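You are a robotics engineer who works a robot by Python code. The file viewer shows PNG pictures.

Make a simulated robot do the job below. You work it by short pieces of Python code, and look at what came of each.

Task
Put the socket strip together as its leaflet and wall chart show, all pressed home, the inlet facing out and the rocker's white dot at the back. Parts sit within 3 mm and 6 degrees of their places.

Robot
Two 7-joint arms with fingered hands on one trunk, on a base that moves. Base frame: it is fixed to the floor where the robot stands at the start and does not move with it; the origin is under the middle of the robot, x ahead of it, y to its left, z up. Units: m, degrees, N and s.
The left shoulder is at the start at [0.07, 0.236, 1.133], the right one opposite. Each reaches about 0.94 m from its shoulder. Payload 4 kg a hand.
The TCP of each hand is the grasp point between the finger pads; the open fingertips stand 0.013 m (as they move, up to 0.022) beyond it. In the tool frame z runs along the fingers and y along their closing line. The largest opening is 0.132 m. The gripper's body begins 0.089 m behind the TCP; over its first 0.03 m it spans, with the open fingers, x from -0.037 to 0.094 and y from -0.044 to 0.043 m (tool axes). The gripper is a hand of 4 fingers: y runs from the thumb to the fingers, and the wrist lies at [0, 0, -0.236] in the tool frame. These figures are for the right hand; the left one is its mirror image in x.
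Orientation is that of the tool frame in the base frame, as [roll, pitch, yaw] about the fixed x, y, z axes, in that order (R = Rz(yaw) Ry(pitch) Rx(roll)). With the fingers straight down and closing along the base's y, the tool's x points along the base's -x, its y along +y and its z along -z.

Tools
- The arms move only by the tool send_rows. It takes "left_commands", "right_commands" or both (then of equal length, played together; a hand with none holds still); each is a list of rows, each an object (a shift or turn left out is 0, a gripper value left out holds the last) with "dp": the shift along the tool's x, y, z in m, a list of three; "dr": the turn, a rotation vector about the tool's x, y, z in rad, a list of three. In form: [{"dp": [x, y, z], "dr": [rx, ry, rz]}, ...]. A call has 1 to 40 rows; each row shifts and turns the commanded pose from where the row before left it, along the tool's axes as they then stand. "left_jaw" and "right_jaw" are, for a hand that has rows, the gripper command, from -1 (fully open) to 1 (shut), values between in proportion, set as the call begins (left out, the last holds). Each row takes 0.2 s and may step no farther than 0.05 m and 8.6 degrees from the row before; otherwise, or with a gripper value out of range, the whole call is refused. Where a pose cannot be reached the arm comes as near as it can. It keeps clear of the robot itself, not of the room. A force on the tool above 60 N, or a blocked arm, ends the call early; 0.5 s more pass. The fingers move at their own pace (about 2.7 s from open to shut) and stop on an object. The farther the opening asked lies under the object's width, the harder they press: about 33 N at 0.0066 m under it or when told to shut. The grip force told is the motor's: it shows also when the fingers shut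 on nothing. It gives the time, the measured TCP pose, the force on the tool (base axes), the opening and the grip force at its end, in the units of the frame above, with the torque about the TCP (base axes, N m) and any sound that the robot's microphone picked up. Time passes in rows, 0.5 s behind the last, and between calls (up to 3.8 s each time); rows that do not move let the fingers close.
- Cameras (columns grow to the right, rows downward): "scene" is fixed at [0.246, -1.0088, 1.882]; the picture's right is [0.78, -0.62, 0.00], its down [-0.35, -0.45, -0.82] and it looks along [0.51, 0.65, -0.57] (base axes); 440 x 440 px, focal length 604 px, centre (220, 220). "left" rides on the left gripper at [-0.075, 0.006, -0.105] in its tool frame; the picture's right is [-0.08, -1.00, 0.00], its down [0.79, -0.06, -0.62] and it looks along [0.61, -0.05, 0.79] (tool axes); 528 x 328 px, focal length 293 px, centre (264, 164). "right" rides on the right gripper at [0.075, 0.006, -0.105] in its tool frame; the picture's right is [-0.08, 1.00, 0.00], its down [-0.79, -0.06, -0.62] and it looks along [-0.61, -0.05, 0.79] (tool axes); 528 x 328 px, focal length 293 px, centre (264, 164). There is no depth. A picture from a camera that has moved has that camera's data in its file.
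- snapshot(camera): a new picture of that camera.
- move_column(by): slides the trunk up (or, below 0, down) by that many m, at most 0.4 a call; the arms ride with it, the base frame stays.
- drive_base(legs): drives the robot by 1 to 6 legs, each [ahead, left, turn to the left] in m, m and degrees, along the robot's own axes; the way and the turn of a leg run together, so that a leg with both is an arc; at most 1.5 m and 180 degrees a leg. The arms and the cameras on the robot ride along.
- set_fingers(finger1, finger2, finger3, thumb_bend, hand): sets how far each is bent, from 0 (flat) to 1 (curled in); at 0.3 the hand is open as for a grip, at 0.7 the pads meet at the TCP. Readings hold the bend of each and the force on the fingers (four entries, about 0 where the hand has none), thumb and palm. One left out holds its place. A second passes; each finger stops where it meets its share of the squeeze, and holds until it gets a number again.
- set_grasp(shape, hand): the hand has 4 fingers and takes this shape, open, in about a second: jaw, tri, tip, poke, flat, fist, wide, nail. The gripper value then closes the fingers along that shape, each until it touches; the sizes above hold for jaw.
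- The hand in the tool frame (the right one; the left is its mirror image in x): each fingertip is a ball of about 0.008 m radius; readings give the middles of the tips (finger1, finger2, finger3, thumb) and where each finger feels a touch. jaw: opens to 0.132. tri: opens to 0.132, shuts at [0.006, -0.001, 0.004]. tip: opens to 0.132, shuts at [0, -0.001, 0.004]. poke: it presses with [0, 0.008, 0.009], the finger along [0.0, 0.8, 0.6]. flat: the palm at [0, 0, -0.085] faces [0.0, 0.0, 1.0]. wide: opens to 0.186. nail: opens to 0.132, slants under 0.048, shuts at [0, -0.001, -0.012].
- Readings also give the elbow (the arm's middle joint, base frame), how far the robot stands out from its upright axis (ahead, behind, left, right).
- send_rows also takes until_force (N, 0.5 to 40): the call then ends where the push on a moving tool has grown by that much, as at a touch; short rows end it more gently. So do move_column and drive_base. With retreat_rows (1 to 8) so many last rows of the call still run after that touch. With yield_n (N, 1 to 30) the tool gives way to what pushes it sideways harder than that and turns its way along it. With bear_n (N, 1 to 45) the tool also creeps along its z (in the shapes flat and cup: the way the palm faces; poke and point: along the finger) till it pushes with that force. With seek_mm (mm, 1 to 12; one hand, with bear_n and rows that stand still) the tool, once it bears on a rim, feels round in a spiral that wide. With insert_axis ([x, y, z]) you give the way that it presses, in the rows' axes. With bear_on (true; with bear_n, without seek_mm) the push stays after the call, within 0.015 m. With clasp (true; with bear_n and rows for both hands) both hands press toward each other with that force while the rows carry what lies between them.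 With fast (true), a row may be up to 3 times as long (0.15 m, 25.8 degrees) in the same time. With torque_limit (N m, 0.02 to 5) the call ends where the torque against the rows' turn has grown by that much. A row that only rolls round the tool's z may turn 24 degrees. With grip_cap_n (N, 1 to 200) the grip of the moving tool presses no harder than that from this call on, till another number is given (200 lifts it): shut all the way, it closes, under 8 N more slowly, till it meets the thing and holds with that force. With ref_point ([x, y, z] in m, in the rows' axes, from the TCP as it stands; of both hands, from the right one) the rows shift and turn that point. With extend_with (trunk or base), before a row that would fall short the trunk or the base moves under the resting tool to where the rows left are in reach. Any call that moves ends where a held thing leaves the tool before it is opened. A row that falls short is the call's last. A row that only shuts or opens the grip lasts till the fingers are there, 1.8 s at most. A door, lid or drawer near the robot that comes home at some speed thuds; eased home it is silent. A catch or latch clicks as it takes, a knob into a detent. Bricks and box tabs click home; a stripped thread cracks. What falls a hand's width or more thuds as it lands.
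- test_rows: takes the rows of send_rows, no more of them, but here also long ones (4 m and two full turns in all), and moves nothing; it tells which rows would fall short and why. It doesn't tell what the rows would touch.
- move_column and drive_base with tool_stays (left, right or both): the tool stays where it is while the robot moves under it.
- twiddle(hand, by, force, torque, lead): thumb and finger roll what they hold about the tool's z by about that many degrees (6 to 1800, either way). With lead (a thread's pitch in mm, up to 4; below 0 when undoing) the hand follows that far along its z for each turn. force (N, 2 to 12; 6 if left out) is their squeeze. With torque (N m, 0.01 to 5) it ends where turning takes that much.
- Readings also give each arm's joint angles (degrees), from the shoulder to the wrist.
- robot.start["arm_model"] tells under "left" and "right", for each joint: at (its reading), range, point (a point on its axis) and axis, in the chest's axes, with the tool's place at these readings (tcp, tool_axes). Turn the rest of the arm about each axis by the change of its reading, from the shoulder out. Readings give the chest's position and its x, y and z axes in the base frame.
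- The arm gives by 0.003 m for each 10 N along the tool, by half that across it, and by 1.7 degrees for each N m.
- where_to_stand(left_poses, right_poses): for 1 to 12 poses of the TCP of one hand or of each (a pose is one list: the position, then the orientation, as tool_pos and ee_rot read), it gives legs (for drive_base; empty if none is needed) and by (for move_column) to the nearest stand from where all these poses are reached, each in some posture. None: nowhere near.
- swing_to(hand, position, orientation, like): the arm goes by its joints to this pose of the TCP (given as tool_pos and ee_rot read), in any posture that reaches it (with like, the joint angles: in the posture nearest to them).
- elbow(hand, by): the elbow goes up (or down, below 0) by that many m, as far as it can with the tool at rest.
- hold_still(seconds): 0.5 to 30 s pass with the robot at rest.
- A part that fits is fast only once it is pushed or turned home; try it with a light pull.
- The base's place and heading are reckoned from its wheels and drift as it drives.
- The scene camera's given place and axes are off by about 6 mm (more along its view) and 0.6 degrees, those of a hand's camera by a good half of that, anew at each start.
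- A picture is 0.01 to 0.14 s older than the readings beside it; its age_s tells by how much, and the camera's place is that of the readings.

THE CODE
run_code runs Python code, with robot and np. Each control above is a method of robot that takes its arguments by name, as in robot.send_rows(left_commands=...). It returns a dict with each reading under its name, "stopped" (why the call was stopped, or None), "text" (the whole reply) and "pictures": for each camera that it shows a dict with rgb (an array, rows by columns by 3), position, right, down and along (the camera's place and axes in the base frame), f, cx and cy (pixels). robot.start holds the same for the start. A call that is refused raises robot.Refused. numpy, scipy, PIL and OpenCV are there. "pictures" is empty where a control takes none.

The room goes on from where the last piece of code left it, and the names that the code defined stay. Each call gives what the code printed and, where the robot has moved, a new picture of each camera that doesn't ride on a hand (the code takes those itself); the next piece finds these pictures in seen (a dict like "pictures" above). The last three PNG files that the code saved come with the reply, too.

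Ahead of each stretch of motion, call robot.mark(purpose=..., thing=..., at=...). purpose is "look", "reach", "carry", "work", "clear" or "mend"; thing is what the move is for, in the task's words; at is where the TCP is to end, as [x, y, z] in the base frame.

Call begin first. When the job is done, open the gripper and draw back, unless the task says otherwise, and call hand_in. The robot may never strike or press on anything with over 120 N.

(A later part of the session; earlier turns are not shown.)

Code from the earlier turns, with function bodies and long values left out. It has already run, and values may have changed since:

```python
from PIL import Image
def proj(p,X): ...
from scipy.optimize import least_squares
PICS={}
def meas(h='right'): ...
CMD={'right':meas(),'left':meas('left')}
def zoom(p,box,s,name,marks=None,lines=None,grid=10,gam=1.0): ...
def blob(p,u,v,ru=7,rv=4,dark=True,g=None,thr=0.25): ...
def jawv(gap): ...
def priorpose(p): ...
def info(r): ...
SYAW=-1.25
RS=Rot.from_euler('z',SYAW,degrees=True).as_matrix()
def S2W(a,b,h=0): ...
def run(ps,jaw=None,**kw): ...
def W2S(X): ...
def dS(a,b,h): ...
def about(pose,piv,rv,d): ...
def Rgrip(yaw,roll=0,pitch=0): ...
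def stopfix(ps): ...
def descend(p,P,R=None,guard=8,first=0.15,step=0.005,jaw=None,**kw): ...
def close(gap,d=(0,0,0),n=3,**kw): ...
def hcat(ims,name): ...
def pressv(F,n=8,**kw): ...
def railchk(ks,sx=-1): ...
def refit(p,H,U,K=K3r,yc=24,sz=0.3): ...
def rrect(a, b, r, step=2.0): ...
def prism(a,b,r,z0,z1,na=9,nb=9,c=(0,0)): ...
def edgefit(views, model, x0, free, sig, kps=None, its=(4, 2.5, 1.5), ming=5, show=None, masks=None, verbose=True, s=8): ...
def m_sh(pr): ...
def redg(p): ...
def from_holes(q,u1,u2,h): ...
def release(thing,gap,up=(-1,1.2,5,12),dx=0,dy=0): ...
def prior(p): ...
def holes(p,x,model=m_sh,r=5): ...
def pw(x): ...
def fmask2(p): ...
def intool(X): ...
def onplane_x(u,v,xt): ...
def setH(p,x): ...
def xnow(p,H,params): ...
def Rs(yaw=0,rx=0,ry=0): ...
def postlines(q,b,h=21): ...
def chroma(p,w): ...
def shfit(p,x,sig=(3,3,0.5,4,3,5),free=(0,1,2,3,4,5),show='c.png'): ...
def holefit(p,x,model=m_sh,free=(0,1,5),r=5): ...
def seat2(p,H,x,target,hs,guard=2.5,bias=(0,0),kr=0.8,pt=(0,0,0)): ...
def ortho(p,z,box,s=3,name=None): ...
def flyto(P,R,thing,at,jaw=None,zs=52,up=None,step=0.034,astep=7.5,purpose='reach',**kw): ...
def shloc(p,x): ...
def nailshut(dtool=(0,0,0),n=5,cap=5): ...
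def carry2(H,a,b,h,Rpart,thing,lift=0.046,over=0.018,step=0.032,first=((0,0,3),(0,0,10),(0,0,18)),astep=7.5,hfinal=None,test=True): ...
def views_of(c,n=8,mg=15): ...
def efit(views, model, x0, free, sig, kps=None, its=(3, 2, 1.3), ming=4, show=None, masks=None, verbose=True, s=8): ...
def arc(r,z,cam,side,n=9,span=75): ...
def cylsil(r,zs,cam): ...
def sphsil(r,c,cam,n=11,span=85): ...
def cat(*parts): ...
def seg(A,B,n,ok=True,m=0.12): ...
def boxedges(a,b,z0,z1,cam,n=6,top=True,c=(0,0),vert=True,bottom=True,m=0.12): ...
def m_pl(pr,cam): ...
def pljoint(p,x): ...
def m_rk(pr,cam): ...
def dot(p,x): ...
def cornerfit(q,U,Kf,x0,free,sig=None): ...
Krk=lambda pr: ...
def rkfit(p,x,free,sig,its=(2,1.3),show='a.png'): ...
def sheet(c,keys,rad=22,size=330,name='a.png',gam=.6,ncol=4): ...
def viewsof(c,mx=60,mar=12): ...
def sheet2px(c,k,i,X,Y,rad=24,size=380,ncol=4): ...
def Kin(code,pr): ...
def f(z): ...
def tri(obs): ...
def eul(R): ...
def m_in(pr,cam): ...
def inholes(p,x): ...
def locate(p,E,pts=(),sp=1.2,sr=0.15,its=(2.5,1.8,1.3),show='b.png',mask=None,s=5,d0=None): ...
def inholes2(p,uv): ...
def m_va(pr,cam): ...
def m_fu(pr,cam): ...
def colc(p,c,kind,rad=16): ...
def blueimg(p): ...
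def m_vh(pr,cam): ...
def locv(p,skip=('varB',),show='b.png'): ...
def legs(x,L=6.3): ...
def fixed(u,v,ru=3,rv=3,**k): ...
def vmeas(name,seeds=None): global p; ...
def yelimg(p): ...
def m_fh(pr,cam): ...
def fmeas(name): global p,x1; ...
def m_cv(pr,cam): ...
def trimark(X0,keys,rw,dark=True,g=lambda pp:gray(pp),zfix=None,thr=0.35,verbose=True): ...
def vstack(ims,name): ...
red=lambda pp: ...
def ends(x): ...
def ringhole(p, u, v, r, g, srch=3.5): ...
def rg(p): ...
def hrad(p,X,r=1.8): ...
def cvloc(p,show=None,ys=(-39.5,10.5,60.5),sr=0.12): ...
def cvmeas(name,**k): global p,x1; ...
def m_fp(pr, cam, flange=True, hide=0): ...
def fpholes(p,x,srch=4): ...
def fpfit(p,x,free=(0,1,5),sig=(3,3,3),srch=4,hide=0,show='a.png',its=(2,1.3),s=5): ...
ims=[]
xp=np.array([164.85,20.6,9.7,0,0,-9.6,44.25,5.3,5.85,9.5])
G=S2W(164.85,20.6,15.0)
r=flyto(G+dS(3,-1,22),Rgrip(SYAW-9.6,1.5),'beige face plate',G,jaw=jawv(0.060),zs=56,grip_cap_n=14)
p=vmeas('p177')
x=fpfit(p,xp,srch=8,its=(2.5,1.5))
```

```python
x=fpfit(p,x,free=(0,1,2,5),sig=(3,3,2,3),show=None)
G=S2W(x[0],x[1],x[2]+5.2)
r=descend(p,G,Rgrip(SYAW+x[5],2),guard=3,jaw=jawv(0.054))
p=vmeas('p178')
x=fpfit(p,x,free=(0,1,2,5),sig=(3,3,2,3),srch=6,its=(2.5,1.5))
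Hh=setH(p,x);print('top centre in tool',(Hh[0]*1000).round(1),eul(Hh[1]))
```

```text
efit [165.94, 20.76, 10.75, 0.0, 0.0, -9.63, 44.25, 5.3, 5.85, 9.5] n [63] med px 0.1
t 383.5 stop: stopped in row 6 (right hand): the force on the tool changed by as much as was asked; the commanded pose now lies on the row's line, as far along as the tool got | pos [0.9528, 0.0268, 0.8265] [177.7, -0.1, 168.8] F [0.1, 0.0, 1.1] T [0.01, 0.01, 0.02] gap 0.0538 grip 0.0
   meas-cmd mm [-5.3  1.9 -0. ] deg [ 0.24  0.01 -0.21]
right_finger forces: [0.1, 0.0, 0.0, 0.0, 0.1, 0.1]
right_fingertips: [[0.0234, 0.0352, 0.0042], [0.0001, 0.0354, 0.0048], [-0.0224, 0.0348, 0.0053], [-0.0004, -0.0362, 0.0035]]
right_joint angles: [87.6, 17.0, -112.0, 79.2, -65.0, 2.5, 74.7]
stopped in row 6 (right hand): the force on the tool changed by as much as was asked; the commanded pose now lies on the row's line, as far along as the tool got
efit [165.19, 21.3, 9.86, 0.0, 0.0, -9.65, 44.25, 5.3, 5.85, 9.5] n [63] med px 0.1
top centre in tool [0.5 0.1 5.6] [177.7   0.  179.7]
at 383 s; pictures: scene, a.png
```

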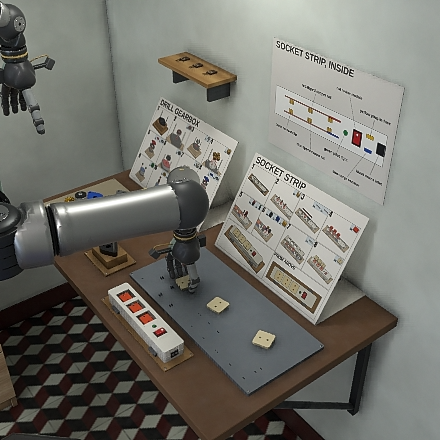

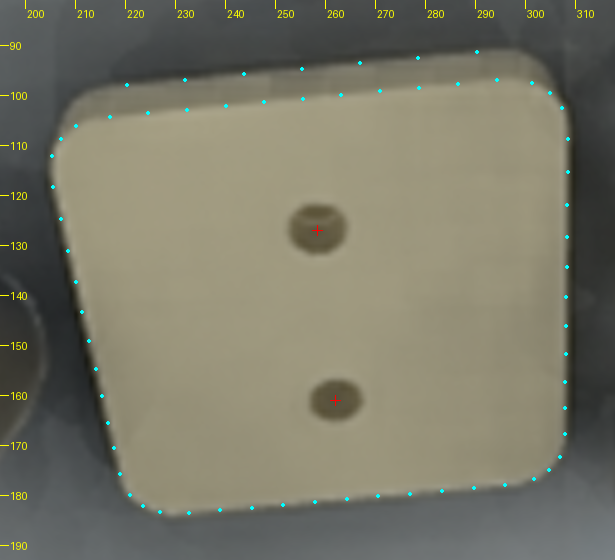

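```python
P0,R0_=CMD['right'];piv=P0+R0_@np.array([0,-0.031,0.014]);ax=RS.T@(R0_@np.array([1.,0,0]))
print(eul(R0_),eul(about((P0,R0_),piv,1.1*ax,np.zeros(3))[1]))
Pn,Rn=about((P0,R0_),piv,1.1*ax,dS(-0.2,0,0))
r=run([(Pn,Rn)]*5,jaw=jawv(0.036),grip_cap_n=11);info(r);print(r['right_bend'])
p=vmeas('p179')
x=fpfit(p,x,free=(0,1,2,3,4,5),sig=(3,3,1,2,2,3),srch=6,its=(2.5,1.5))
H=setH(p,x);print('top centre in tool',(H[0]*1000).round(1),eul(H[1]))
zoom(p,(150,50,400,250),4,'b.png',grid=0)
```

```text
[177.9  -0.  169. ] [179.  -0. 169.]
t 384.7 stop: None | pos [0.9552, 0.028, 0.8253] [178.9, 0.1, 168.7] F [0.0, 0.0, 0.6] T [0.01, -0.01, -0.01] gap 0.0395 grip 11.0
   meas-cmd mm [-2.7  2.8 -0.6] deg [ 0.1  -0.17 -0.31]
right_mean force: [0.16, -0.26, 0.07]
right_finger forces: [3.1, 3.0, 2.9, 0.0, 8.8, 0.1]
right_fingertips: [[0.023, 0.0283, 0.005], [0.0003, 0.0281, 0.0057], [-0.0228, 0.0279, 0.0053], [-0.0002, -0.0292, 0.0035]]
right_touch: [[0.0234, 0.0228, 0.0044], [0.0001, 0.0221, 0.0041], [-0.0214, 0.0221, 0.0052], [-0.0002, -0.0227, 0.0041]]
right_joint angles: [87.7, 16.0, -112.3, 78.5, -65.8, 2.3, 75.1]
[0.58, 0.58, 0.58, 0.58]
efit [166.18, 22.19, 9.68, -0.74, -0.24, -9.64, 44.25, 5.3, 5.85, 9.5] n [58] med px 0.11
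top centre in tool [0.5 0.5 5. ] [178.1   0.1 179.7]
at 385 s; pictures: scene, a.png, b.png
```

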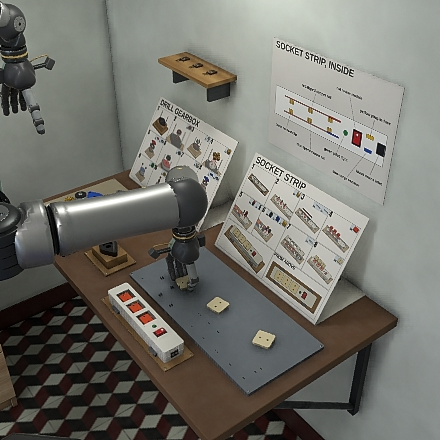

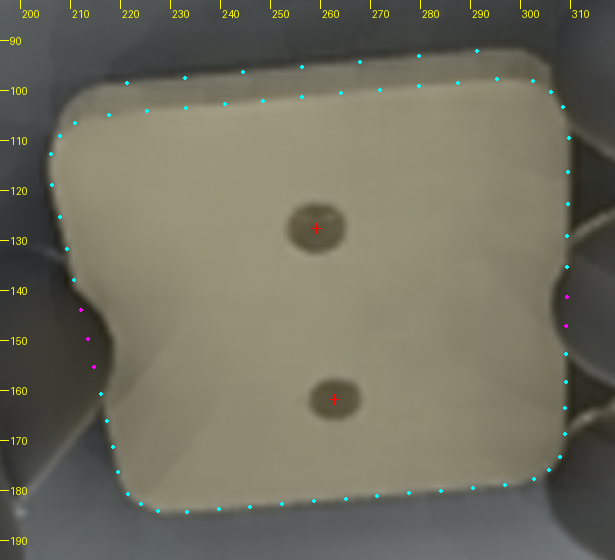

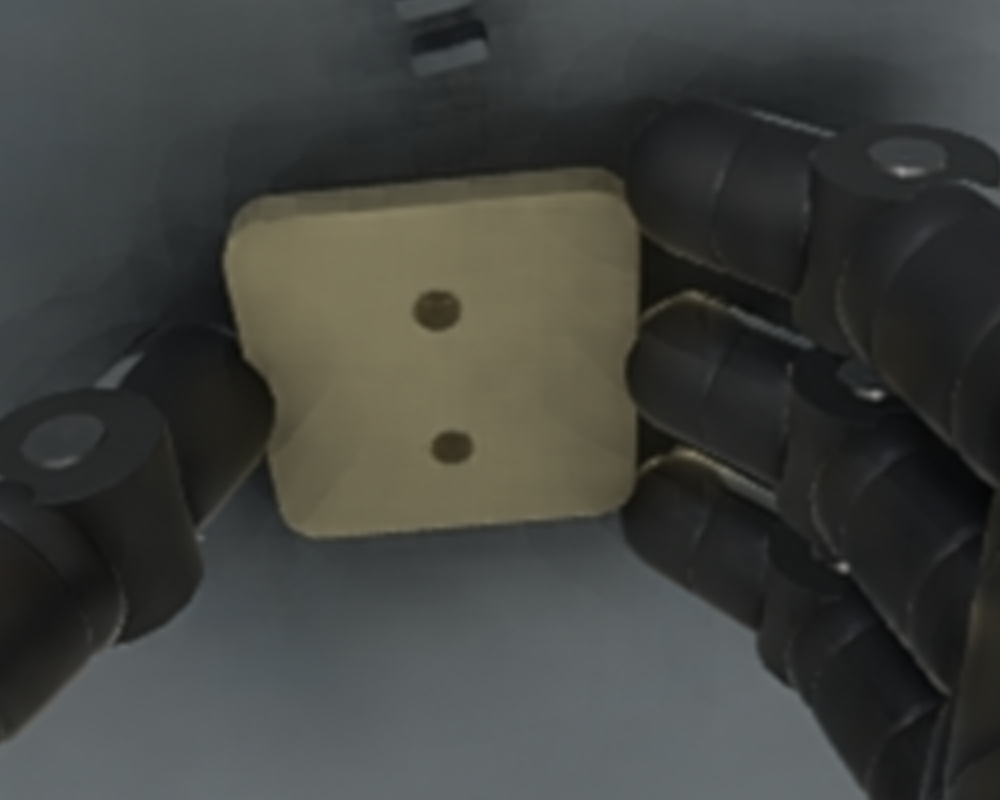

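```python
r=carry2(H,2.8,49.0,42.5,Rs(0),'beige face plate',lift=0.045,over=0.010,hfinal=36.5)
p=vmeas('p180')
x1=xnow(p,H,x[6:]);print(x1.round(2))
zoom(p,(0,0,528,328),2.4,'b.png',grid=0)
```

```text
t 387.6 stop: None | pos [0.7884, 0.0612, 0.8567] [177.9, -0.1, 178.6] F [0.0, -1.3, -0.2] T [-0.02, 0.0, 0.0] gap 0.0392 grip 11.1
   meas-cmd mm [-3.6  3.1 -1.6] deg [ 0.23 -0.02  0.14]
right_finger forces: [3.4, 3.4, 3.4, 0.1, 10.4, 0.1]
right_fingertips: [[0.023, 0.0283, 0.005], [0.0003, 0.0281, 0.0057], [-0.0228, 0.0279, 0.0053], [-0.0002, -0.0292, 0.0035]]
right_touch: [[0.0234, 0.0225, 0.005], [-0.0002, 0.0218, 0.0055], [-0.0209, 0.0223, 0.0057], [0.0003, -0.022, 0.005]]
right_joint angles: [89.0, 20.3, -109.1, 114.4, -70.4, -9.0, 94.4]
[-0.63 51.78 41.44  0.22 -0.    0.17 44.25  5.3   5.85  9.5 ]
at 388 s; pictures: scene, b.png
```

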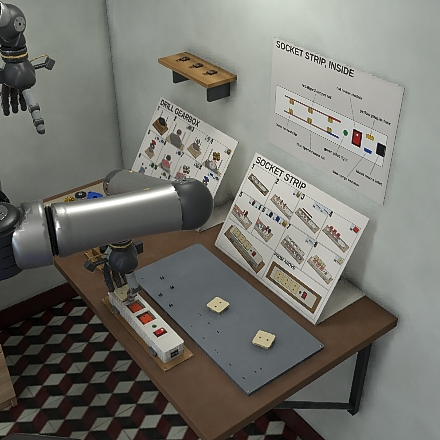

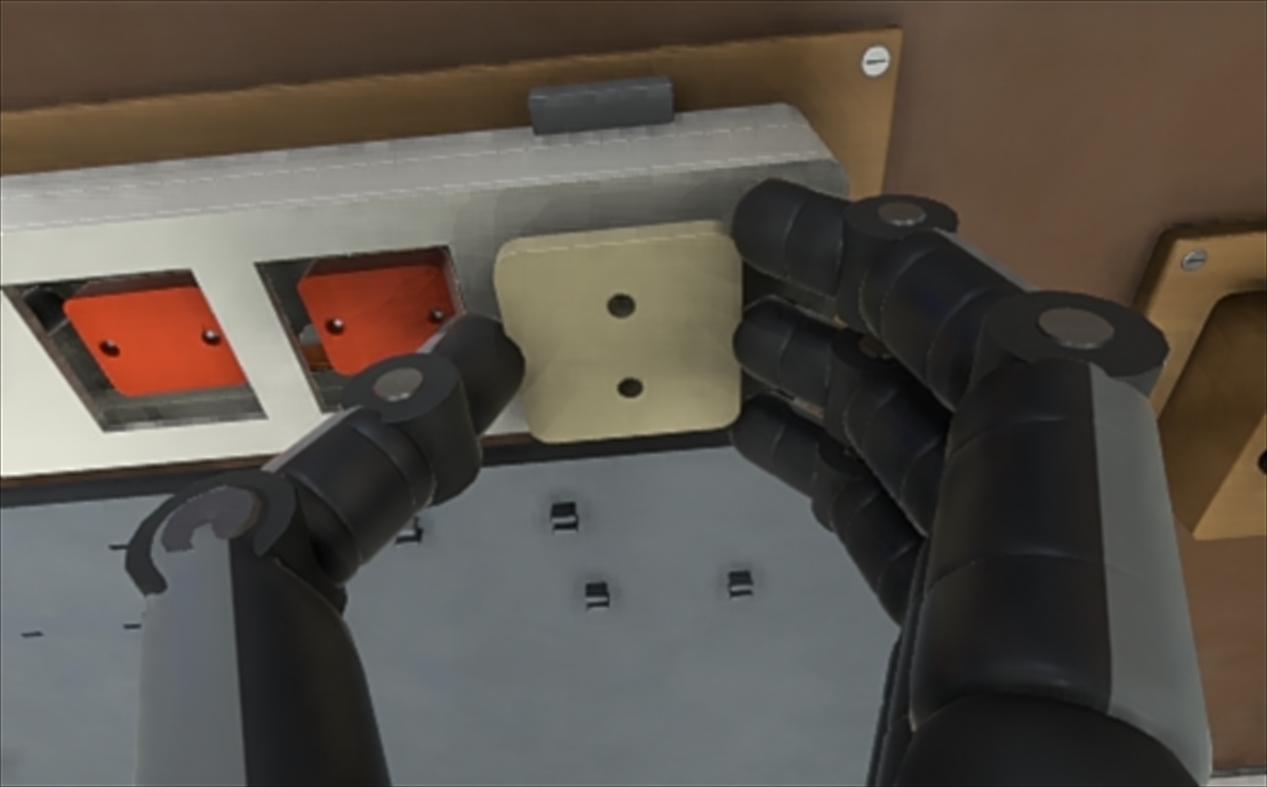

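```python
ZC=27.5;w=18.71
def win(c,sides='nfpm',a=(-1,1)):
    E=[]
    if 'n' in sides: E.append(seg((-w,c-w,ZC),(-w,c+w,ZC),9,True,.1))
    if 'f' in sides: E.append(seg((w,c-w,ZC),(w,c+w,ZC),9,True,.1))
    if 'm' in sides: E.append(seg((a[0]*w,c-w,ZC),(a[1]*w,c-w,ZC),9,True,.1))
    if 'p' in sides: E.append(seg((a[0]*w,c+w,ZC),(a[1]*w,c+w,ZC),9,True,.1))
    return E
E0=win(-50)+win(0,'nm')+win(0,'p',(-1,-0.4))+[seg((29.17,-75,ZC),(29.17,-30,ZC),10,m=0),seg((29.17,22,ZC),(29.17,34,ZC),4,m=0),seg((-29.17,-60,ZC),(-29.17,85,ZC),24,m=0)]
def corner(u,v): return lambda a,b:np.array([u,v])
pts=[((-w,-50+w,ZC),corner(191/2.4,268/2.4)),((w,-50+w,ZC),corner(267/2.4,418/2.4)),((-w,-w,ZC),corner(254/2.4,262/2.4)),((-w,w,ZC),corner(449/2.4,245/2.4))]
locate(p,E0,pts,show=None,s=3)
print([(f(0,0)-proj(p['q'],S2W(*a))).round(1).tolist() for a,f in pts])
d0=W2S(p['T'][0])-W2S(priorpose(p)[0])
locate(p,E0,(),show='b.png',s=3,d0=d0,its=(1.5,1.3))
x1=xnow(p,H,x[6:]);print(x1.round(2))
x1=fpfit(p,x1,free=(0,1,2,3,4,5),sig=(2,2,.5,1,1,2),srch=4)
```

```text
efit [-0.47, 51.96, 47.46, -0.18, -0.05, -0.29] n [94] med px 0.27
TCP [ 0.15 50.27 45.33] corr [ 0.29 -0.85 -1.06]
[[0.2, -0.4], [-0.1, -0.2], [-0.5, -0.5], [0.1, -0.5]]
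efit [-0.46, 51.84, 47.51, -0.11, -0.03, -0.23] n [94] med px 0.27
TCP [ 0.14 50.38 45.28] corr [ 0.29 -0.74 -1.12]
[-0.33 51.06 40.32  0.33  0.02  0.4  44.25  5.3   5.85  9.5 ]
efit [-0.32, 50.84, 39.95, 0.16, -0.69, 0.5, 44.25, 5.3, 5.85, 9.5] n [57] med px 0.19
at 388 s; pictures: b.png, a.png
```

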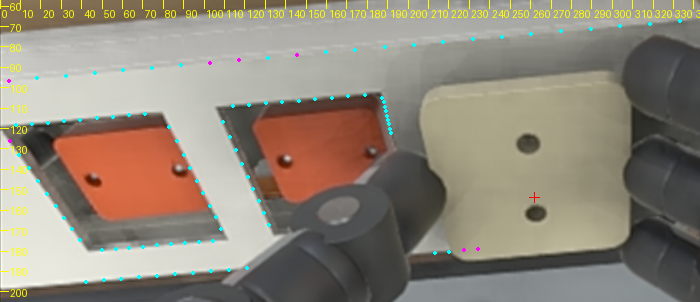

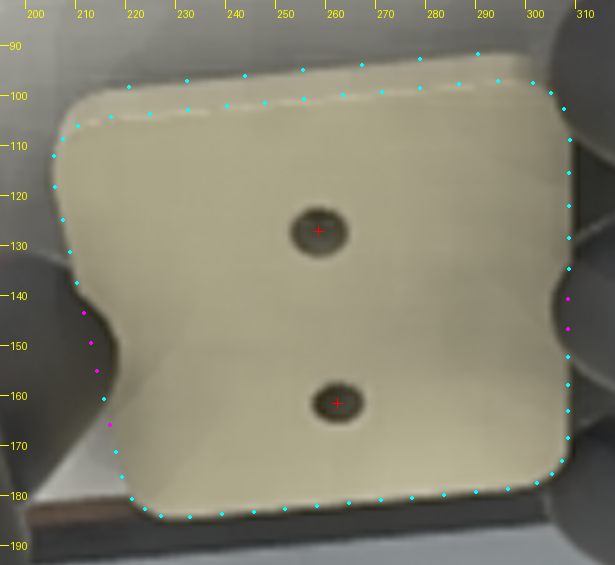

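```python
x=x1.copy();H=setH(p,x)
P0,R0_=CMD['right']
ps=[about((P0,R0_),P0,np.array([-0.1,0.2,-0.4]),dS(0.15,-0.55,-h)) for h in (0.6,1.5,1.8)]
r=run(ps,until_force=3);info(r)
if r['stopped']: stopfix(ps)
def fpmeas(name,E,d0,show=None,**k):
    global p,x1
    p=vmeas(name);locate(p,E,(),show=None,d0=d0,its=(3.5,2.5));d=W2S(p['T'][0])-W2S(priorpose(p)[0])
    locate(p,E,(),show=show,s=3,d0=d,its=(1.6,1.3))
    x1=xnow(p,H,x[6:]);print(x1.round(2))
    x1=fpfit(p,x1,free=(0,1,2,3,4,5),sig=(2,2,.5,1,1,2),srch=4,**k)
fpmeas('p181',E0,(0.3,-0.5,-0.8),show='b.png')
```

```text
t 388.6 stop: None | pos [0.7886, 0.0594, 0.8548] [177.8, -0.1, 178.1] F [1.0, -0.3, -0.1] T [-0.01, -0.04, 0.03] gap 0.0392 grip 10.7
   meas-cmd mm [-3.5  1.9 -1.7] deg [ 0.42 -0.23  0.04]
right_finger forces: [3.4, 3.3, 3.5, 0.1, 10.1, 0.0]
right_fingertips: [[0.023, 0.0283, 0.005], [0.0003, 0.0281, 0.0057], [-0.0228, 0.0279, 0.0053], [-0.0002, -0.0292, 0.0035]]
right_touch: [[0.0232, 0.0224, 0.0043], [0.0, 0.0219, 0.0046], [-0.0216, 0.022, 0.0053], [0.0, -0.0222, 0.0039]]
right_joint angles: [88.8, 20.5, -109.1, 114.2, -70.4, -9.1, 94.5]
efit [0.06, 50.58, 45.14, -0.02, -0.04, -0.21] n [98] med px 0.28
TCP [ 0.5  48.46 43.45] corr [ 0.2  -1.06 -0.85]
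efit [0.06, 50.59, 45.15, -0.03, -0.04, -0.21] n [96] med px 0.24
TCP [ 0.5  48.44 43.44] corr [ 0.2  -1.08 -0.85]
[ 0.04 48.9  38.12  0.11 -0.72  0.02 44.25  5.3   5.85  9.5 ]
efit [0.13, 48.91, 37.97, 0.08, -0.83, 0.12, 44.25, 5.3, 5.85, 9.5] n [57] med px 0.2
at 389 s; pictures: scene, b.png, a.png
```

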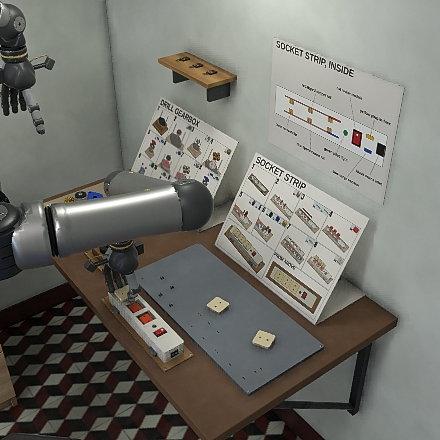

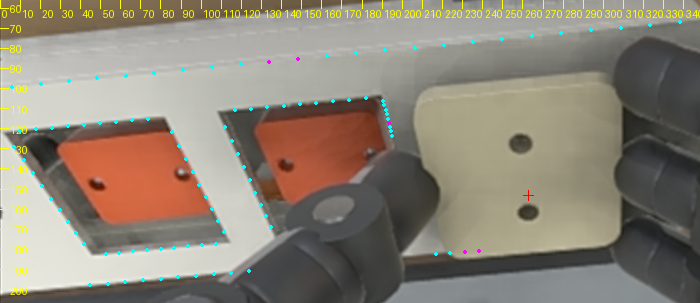

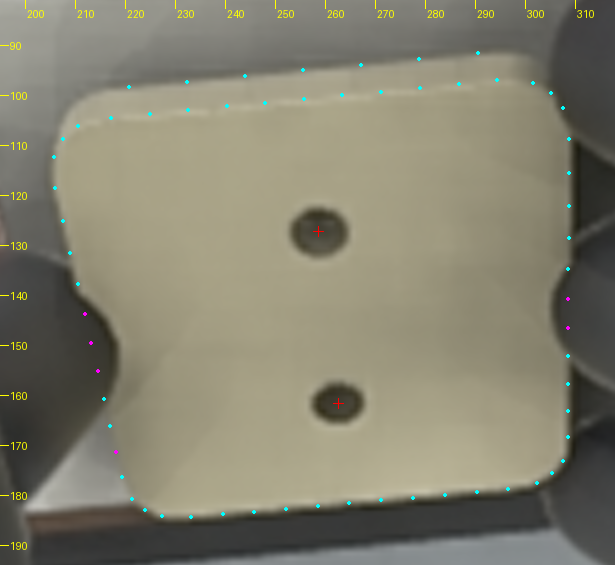

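```python
x=x1.copy();H=setH(p,x)
P0,R0_=CMD['right']
ps=[(P0+dS(0,0.3,0),R0_),(P0+dS(0,0.3,-0.2),R0_)]
r=run(ps,until_force=3);info(r)
if r['stopped']: stopfix(ps)
fpmeas('p182',E0,(0.3,-0.7,-0.8),show=None)
```

```text
t 389.2 stop: None | pos [0.7885, 0.0595, 0.8548] [177.8, -0.1, 178.1] F [0.2, 0.5, -0.3] T [0.01, 0.01, 0.01] gap 0.0392 grip 11.1
   meas-cmd mm [-3.6  1.7 -1.5] deg [ 0.42 -0.23  0.04]
right_finger forces: [3.4, 3.4, 3.4, 0.0, 10.2, 0.0]
right_fingertips: [[0.023, 0.0283, 0.005], [0.0003, 0.0281, 0.0057], [-0.0228, 0.0279, 0.0053], [-0.0002, -0.0292, 0.0035]]
right_touch: [[0.0237, 0.0223, 0.0048], [0.0002, 0.0222, 0.0055], [-0.0208, 0.0222, 0.0047], [-0.0003, -0.0224, 0.004]]
right_joint angles: [88.8, 20.5, -109.1, 114.2, -70.4, -9.1, 94.5]
efit [-0.08, 50.54, 45.25, -0.03, -0.06, -0.23] n [100] med px 0.3
TCP [ 0.42 48.72 43.33] corr [ 0.23 -0.92 -0.96]
efit [-0.1, 50.59, 45.29, -0.03, -0.04, -0.23] n [98] med px 0.29
TCP [ 0.44 48.67 43.29] corr [ 0.25 -0.97 -1.  ]
[ 0.07 49.14 37.82  0.09 -0.82  0.15 44.25  5.3   5.85  9.5 ]
efit [0.1, 49.14, 37.77, 0.15, -0.88, 0.16, 44.25, 5.3, 5.85, 9.5] n [57] med px 0.2
at 389 s; pictures: scene, a.png
```

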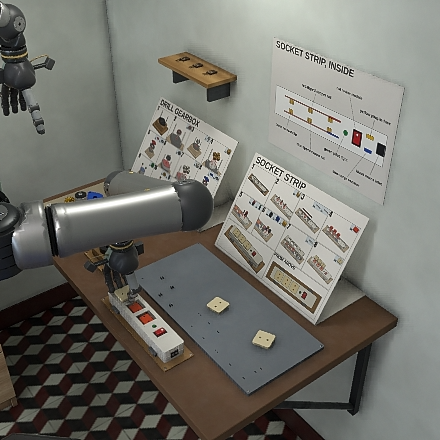

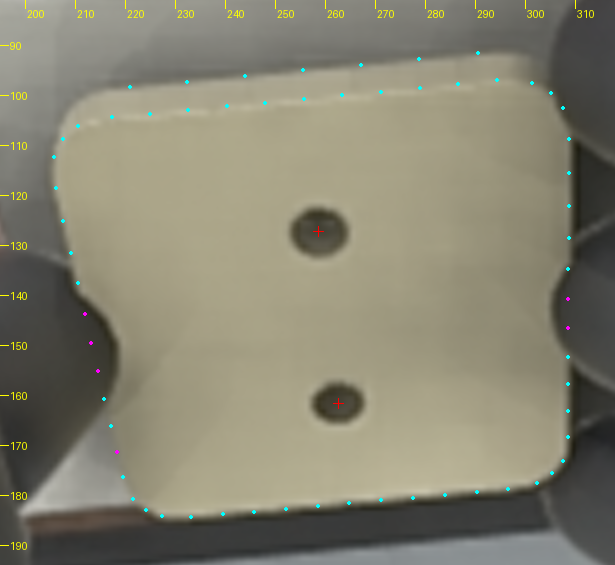

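```python
x=x1.copy();H=setH(p,x)
P0,R0_=CMD['right']
ps=[(P0+dS(0,0.35,0),R0_),(P0+dS(0,0.7,0),R0_)]
r=run(ps,until_force=3);info(r)
if r['stopped']: stopfix(ps)
fpmeas('p183',E0,(0.3,-0.7,-0.8),show=None)
```

```text
t 389.8 stop: None | pos [0.7903, 0.0605, 0.8546] [178.1, -0.1, 178.2] F [0.3, -0.6, -0.2] T [0.0, -0.02, -0.02] gap 0.0392 grip 10.9
   meas-cmd mm [-1.8  2.  -1.7] deg [ 0.12 -0.22  0.14]
right_finger forces: [3.4, 3.5, 3.4, 0.0, 10.6, 0.0]
right_fingertips: [[0.023, 0.0283, 0.005], [0.0003, 0.0281, 0.0057], [-0.0228, 0.0279, 0.0053], [-0.0002, -0.0292, 0.0035]]
right_touch: [[0.0232, 0.022, 0.0049], [-0.0005, 0.0213, 0.0048], [-0.0211, 0.0219, 0.0044], [0.0, -0.0221, 0.0038]]
right_joint angles: [88.7, 20.2, -109.1, 114.0, -70.4, -9.1, 94.5]
efit [1.54, 52.09, 45.45, -0.11, -0.1, -0.16] n [98] med px 0.3
TCP [ 0.72 49.98 42.62] corr [-0.43 -1.05 -1.42]
efit [1.59, 52.03, 45.34, -0.12, -0.09, -0.16] n [96] med px 0.29
TCP [ 0.67 50.05 42.74] corr [-0.48 -0.98 -1.3 ]
[ 0.34 50.51 37.22  0.07 -0.84  0.08 44.25  5.3   5.85  9.5 ]
efit [0.39, 50.49, 37.11, 0.24, -0.9, 0.1, 44.25, 5.3, 5.85, 9.5] n [56] med px 0.2
at 390 s; pictures: scene, a.png
```

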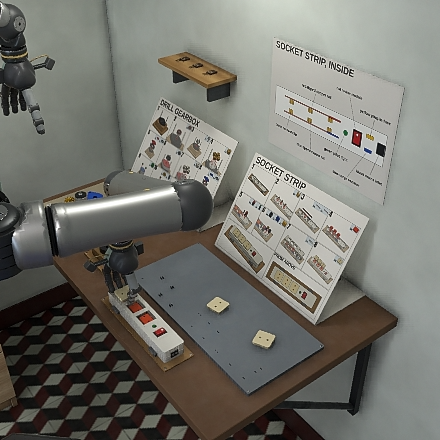

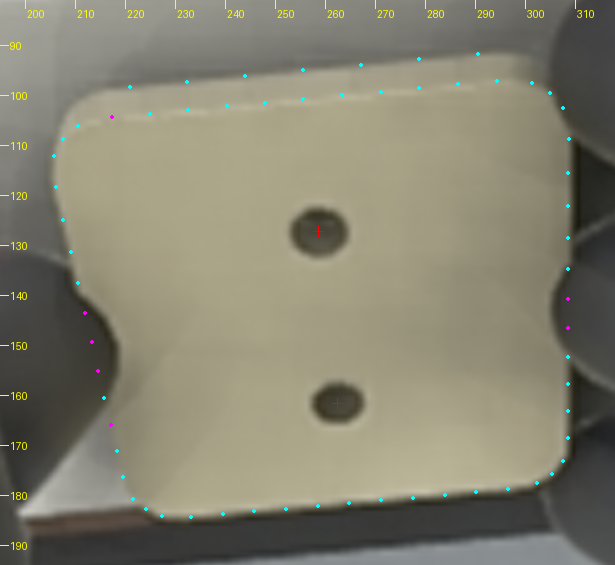

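```python
x=x1.copy();H=setH(p,x)
P0,R0_=CMD['right']
ps=[(P0+dS(-0.2,-0.25,-h),R0_) for h in (0.1,1,2,3)]
r=run(ps,until_force=4);info(r)
if r['stopped']: stopfix(ps)
fpmeas('p184',E0,(0,-0.7,-0.8),show=None)
```

```text
t 391.0 stop: None | pos [0.7884, 0.0598, 0.8531] [177.9, -0.1, 178.1] F [1.2, 1.1, 1.4] T [0.02, -0.08, -0.01] gap 0.0392 grip 11.1
   meas-cmd mm [-3.5  1.5 -0.2] deg [ 0.32 -0.23  0.04]
right_finger forces: [3.5, 3.5, 4.4, 0.0, 10.9, 0.0]
right_fingertips: [[0.023, 0.0283, 0.005], [0.0003, 0.0281, 0.0057], [-0.0228, 0.0279, 0.0053], [-0.0002, -0.0292, 0.0035]]
right_touch: [[0.0232, 0.0222, 0.0051], [-0.0002, 0.0221, 0.0047], [-0.0225, 0.0229, 0.0063], [-0.0005, -0.0229, 0.0036]]
right_joint angles: [88.5, 20.3, -109.2, 114.1, -70.3, -9.4, 94.5]
efit [-0.91, 51.55, 43.79, -0.05, -0.08, -0.19] n [98] med px 0.28
TCP [ 0.22 49.68 41.57] corr [ 0.54 -0.95 -1.11]
efit [-0.89, 51.59, 43.83, -0.04, -0.06, -0.19] n [95] med px 0.29
TCP [ 0.21 49.64 41.53] corr [ 0.53 -0.99 -1.15]
[-0.07 50.08 35.9   0.28 -0.96  0.14 44.25  5.3   5.85  9.5 ]
efit [-0.08, 50.11, 35.93, 0.26, -0.9, 0.14, 44.25, 5.3, 5.85, 9.5] n [57] med px 0.21
at 391 s; pictures: scene, a.png
```

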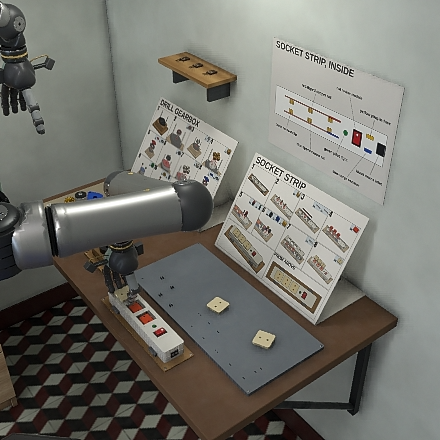

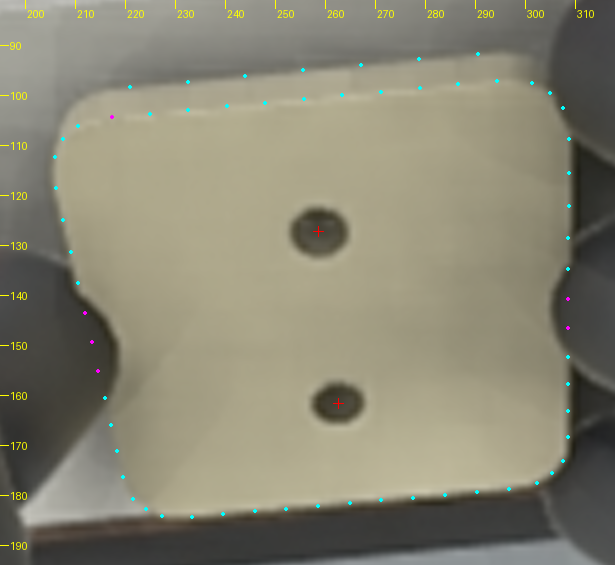

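```python
x=x1.copy();H=setH(p,x)
P0,R0_=CMD['right'];Pu=np.array([P0[0],P0[1],meas()[0][2]])
robot.mark(purpose='work',thing='beige face plate',at=[float(v) for v in Pu+dS(0,1.5,7)])
ps=[(Pu+dS(0,0,h),R0_) for h in (0,1.5,6,11)]+[(Pu+dS(0,1.5,13.5),R0_)]
r=run(ps,jaw=jawv(0.048));info(r)
p=vmeas('p185');locate(p,E0,(),show=None,d0=(0.3,-0.8,-1),its=(3.5,2.5,1.5))
x1=fpfit(p,np.r_[0,50,34.5,0,0,0,x[6:]],free=(0,1,2,3,4,5),sig=(.5,.5,3,3,3,2),srch=4,its=(3,2,1.3))
```

```text
t 393.2 stop: None | pos [0.7879, 0.0619, 0.8654] [177.9, -0.2, 178.1] F [-0.1, -0.6, 0.0] T [-0.01, 0.03, -0.02] gap 0.0466 grip 0.1
   meas-cmd mm [-4.1  2.1 -1.2] deg [ 0.33 -0.13  0.04]
right_finger forces: [0.0, 0.1, 0.0, 0.0, 0.1, 0.0]
right_fingertips: [[0.0229, 0.032, 0.0048], [0.0, 0.0308, 0.0047], [-0.0234, 0.0301, 0.0049], [-0.0004, -0.0334, 0.0042]]
right_joint angles: [89.6, 20.4, -108.2, 115.0, -71.3, -8.2, 95.5]
efit [-0.33, 52.87, 55.84, -0.31, 0.03, -0.29] n [98] med px 0.21
TCP [-0.68 50.79 53.06] corr [-0.19 -1.03 -1.4 ]
efit [0.24, 49.74, 33.96, 0.46, -4.22, 0.41, 44.25, 5.3, 5.85, 9.5] n [61] med px 0.22
at 393 s; pictures: scene, a.png
```

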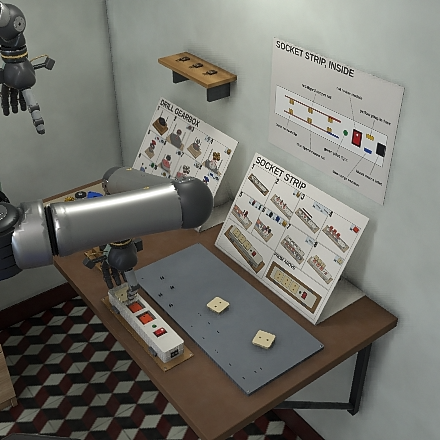

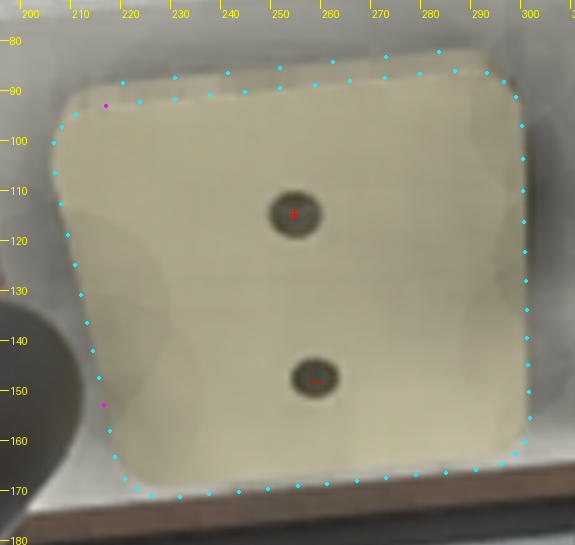

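```python
x=x1.copy()
P0,R0_=CMD['right']
ps=[(P0+dS(d,0,h),R0_) for d,h in ((1,0.5),(2,0.5),(2.5,0),(2.5,-0.5))]
r=run(ps,jaw=jawv(0.003),grip_cap_n=12);info(r)
r=pressv(14,9)
p=vmeas('p186');locate(p,E0,(),show=None,d0=(0.3,-0.8,-1),its=(3.5,2.5,1.5))
zoom(p,(130,50,380,220),4.5,'b.png',grid=0,gam=.8)
```

```text
t 394.5 stop: None | pos [0.79, 0.0621, 0.8657] [177.9, -0.2, 178.1] F [-0.5, 0.1, 0.1] T [0.01, 0.02, -0.01] gap 0.0193 grip 0.1
   meas-cmd mm [-4.5  2.4 -0.4] deg [ 0.33 -0.13  0.04]
right_finger forces: [0.1, 0.0, 0.0, 0.0, 0.0, 0.1]
right_fingertips: [[0.0231, 0.0184, 0.0048], [0.0001, 0.0167, 0.0046], [-0.0234, 0.0179, 0.0049], [-0.0002, -0.0192, 0.004]]
right_joint angles: [89.6, 20.3, -108.1, 114.6, -71.3, -8.0, 95.2]
t 396.8 stop: None | pos [0.7919, 0.0623, 0.8583] [178.0, 0.0, 178.0] F [-1.3, -2.6, 13.6] T [-0.05, 0.0, -0.02] gap 0.005 grip 11.2
   meas-cmd mm [-2.6  2.6 -7.8] deg [ 0.22 -0.32 -0.06]
right_mean force: [-1.35, -3.63, 10.95]
right_finger forces: [1.0, 0.0, 1.6, 0.0, 8.9, 0.1]
right_fingertips: [[0.0227, 0.0084, 0.0041], [0.0003, 0.007, 0.0039], [-0.0235, 0.006, 0.0043], [-0.0003, -0.0066, 0.001]]
right_touch: [[0.0216, 0.0055, 0.0139], -, [-0.0185, 0.0036, 0.0128], [-0.0003, -0.0062, 0.0101]]
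right_joint angles: [88.8, 20.1, -108.5, 113.6, -71.0, -8.7, 94.4]
heard: snap
efit [2.84, 52.82, 50.29, -0.05, -0.03, -0.28] n [94] med px 0.21
TCP [ 2.71 51.17 46.39] corr [-0.08 -0.82 -1.95]
at 397 s; pictures: scene, b.png
```

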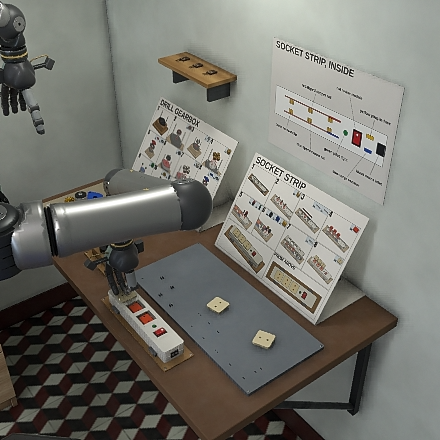

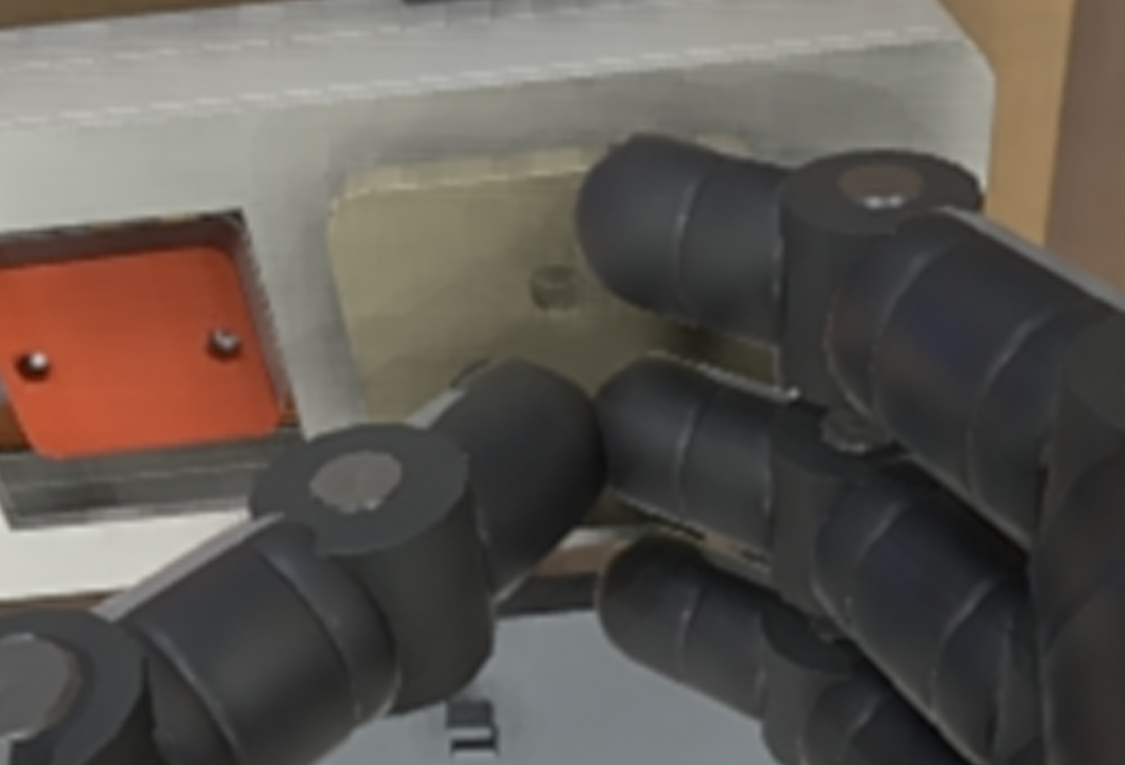

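```python
r=release('beige face plate',0.058,up=(2,7,13,17))
p=vmeas('p187');locate(p,E0,(),show=None,d0=(0.3,-0.8,-1),its=(3.5,2.5,1.5))
x1=fpfit(p,np.r_[0,50,33.3,0,0,0,x[6:]],free=(0,1,2,3,4,5),sig=(.5,.5,3,3,3,2),srch=4,its=(3,2,1.3))
zoom(p,(0,0,528,328),2.4,'b.png',grid=0)
```

```text
t 398.1 stop: None | pos [0.7897, 0.0617, 0.8745] [178.0, -0.1, 178.1] F [-0.5, 0.3, 0.1] T [0.01, 0.03, -0.01] gap 0.0572 grip 0.1
   meas-cmd mm [-4.8  2.  -0.8] deg [ 0.22 -0.22  0.04]
right_finger forces: [0.0, 0.1, 0.1, 0.0, 0.0, 0.1]
right_fingertips: [[0.0235, 0.0364, 0.005], [-0.0005, 0.0369, 0.0054], [-0.024, 0.037, 0.0049], [0.0004, -0.0391, 0.0036]]
right_joint angles: [92.7, 19.7, -110.6, 115.4, -69.0, -6.2, 96.4]
efit [0.37, 52.34, 64.34, -0.29, 0.02, -0.3] n [97] med px 0.26
TCP [ 1.73 51.5  62.66] corr [ 0.67 -0.43 -0.84]
efit [0.33, 49.68, 32.33, 0.44, -0.52, 0.32, 44.25, 5.3, 5.85, 9.5] n [61] med px 0.17
at 398 s; pictures: scene, a.png, b.png
```

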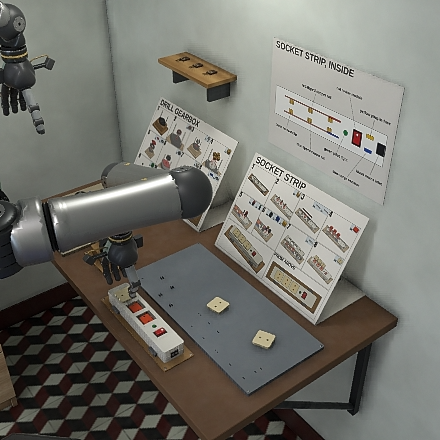

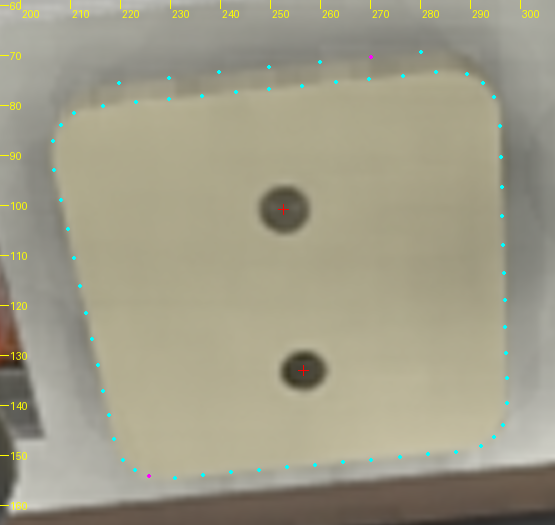

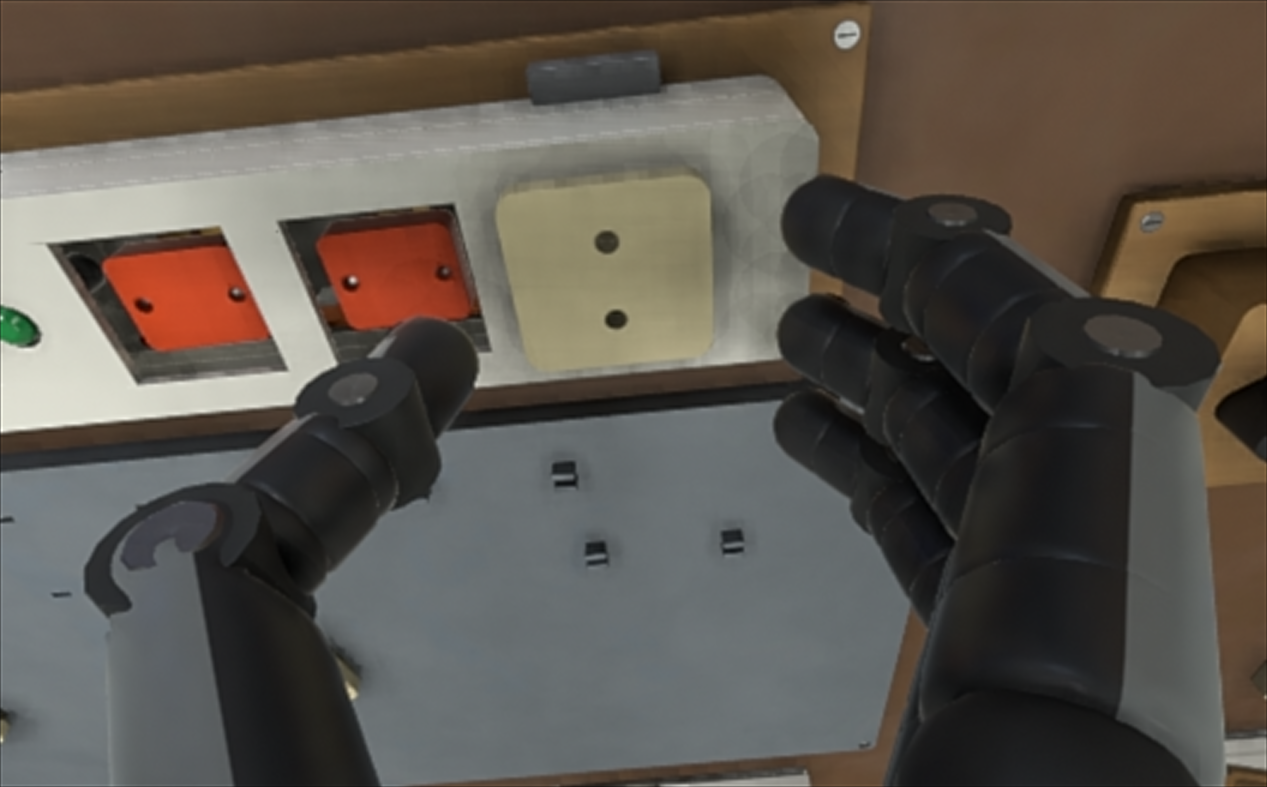

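```python
xp=np.array([179.3,-103.4,9.7,0,0,13.2,44.25,5.3,5.85,9.5])
G=S2W(179.3,-103.4,15.0)
r=flyto(G+dS(3.5,-1.5,21),Rgrip(SYAW+103.2,0.9),'beige face plate',G,jaw=jawv(0.057),zs=60,grip_cap_n=14)
p=vmeas('p188')
x=fpfit(p,xp,free=(0,1,2,5),sig=(3,3,2,3),srch=8,its=(2.5,1.5),show=None)
zoom(p,(0,0,528,328),2,'b.png',grid=0)
```

```text
t 401.9 stop: None | pos [0.9627, -0.0984, 0.8449] [179.2, 0.0, -78.3] F [-0.1, -0.1, -0.3] T [0.02, -0.01, 0.01] gap 0.0572 grip 0.0
   meas-cmd mm [-5.4  0.6 -1.9] deg [ 0.02 -0.1  -0.25]
right_finger forces: [0.0, 0.1, 0.1, 0.0, 0.0, 0.1]
right_fingertips: [[0.0235, 0.0364, 0.005], [-0.0005, 0.0369, 0.0054], [-0.0225, 0.0355, 0.0049], [0.0004, -0.0391, 0.0036]]
right_joint angles: [98.4, 26.7, -127.1, 84.6, -57.9, 10.9, -43.1]
efit [179.77, -104.74, 9.52, 0.0, 0.0, 12.69, 44.25, 5.3, 5.85, 9.5] n [63] med px 0.11
at 402 s; pictures: scene, b.png
```

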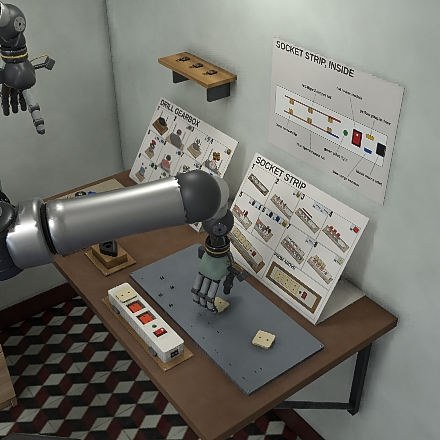

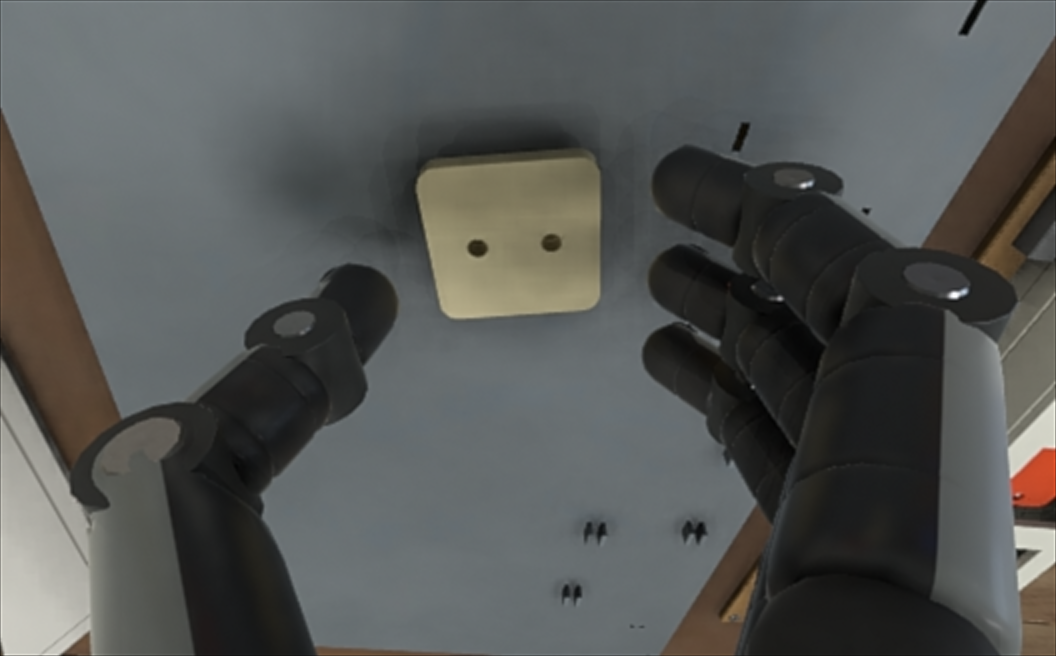

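```python
P_,R_=pw(x);G=P_+R_@np.array([0,-0.5,5.0])/1000
r=descend(p,G,Rgrip(SYAW+90+x[5],1.0),guard=3,jaw=jawv(0.053))
p=vmeas('p189')
x=fpfit(p,x,free=(0,1,2,5),sig=(3,3,2,3),srch=6,its=(2.5,1.5),show=None)
Hh=setH(p,x);print('top centre in tool',(Hh[0]*1000).round(1),eul(Hh[1]))
```

```text
t 403.4 stop: None | pos [0.9655, -0.0997, 0.8251] [179.2, 0.0, -78.3] F [0.5, 0.0, -0.4] T [-0.01, 0.0, -0.02] gap 0.053 grip 0.1
   meas-cmd mm [-4.3  0.5 -1.4] deg [ 0.05 -0.29  0.01]
right_finger forces: [0.0, 0.1, 0.0, 0.0, 0.0, 0.1]
right_fingertips: [[0.0231, 0.035, 0.0048], [-0.0006, 0.0351, 0.0047], [-0.0239, 0.0338, 0.0052], [0.0004, -0.0354, 0.0026]]
right_joint angles: [96.1, 26.0, -127.5, 82.3, -56.4, 10.2, -43.9]
efit [180.35, -103.87, 9.18, 0.0, 0.0, 12.76, 44.25, 5.3, 5.85, 9.5] n [63] med px 0.11
top centre in tool [-0.6  0.2  6.2] [179.9   0.8 -89.7]
at 403 s; pictures: scene
```

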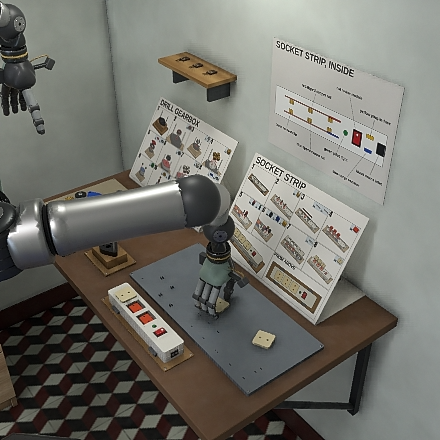

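```python
r=close(0.036,d=(0,0,-1.1),n=4,grip_cap_n=11)
p=vmeas('p190')
x=fpfit(p,x,free=(0,1,2,3,4,5),sig=(3,3,1,2,2,3),srch=6,its=(2.5,1.5))
H=setH(p,x);print('top centre in tool',(H[0]*1000).round(1),eul(H[1]))
```

```text
t 404.7 stop: None | pos [0.9654, -0.0986, 0.825] [179.2, 0.0, -78.3] F [0.3, 0.5, 0.9] T [-0.01, 0.03, -0.02] gap 0.0391 grip 11.1
   meas-cmd mm [-4.4  1.6 -0.4] deg [ 0.05 -0.29  0.01]
right_mean force: [0.12, 0.2, 0.02]
right_finger forces: [3.2, 3.3, 3.4, 0.0, 9.7, 0.0]
right_fingertips: [[0.0229, 0.0279, 0.0056], [-0.0003, 0.0273, 0.0047], [-0.0232, 0.0269, 0.0044], [0.0004, -0.0288, 0.0033]]
right_touch: [[0.0211, 0.0221, 0.0048], [0.001, 0.0221, 0.0055], [-0.0236, 0.0214, 0.0047], [-0.0005, -0.0216, 0.0044]]
right_joint angles: [96.0, 26.0, -127.5, 82.3, -56.3, 10.1, -43.9]
[0.58, 0.58, 0.58, 0.58]
efit [180.08, -104.02, 9.08, 0.13, 0.01, 12.42, 44.25, 5.3, 5.85, 9.5] n [59] med px 0.18
top centre in tool [-0.6  0.   5.1] [-179.9    0.7  -89.4]
at 405 s; pictures: scene, a.png
```

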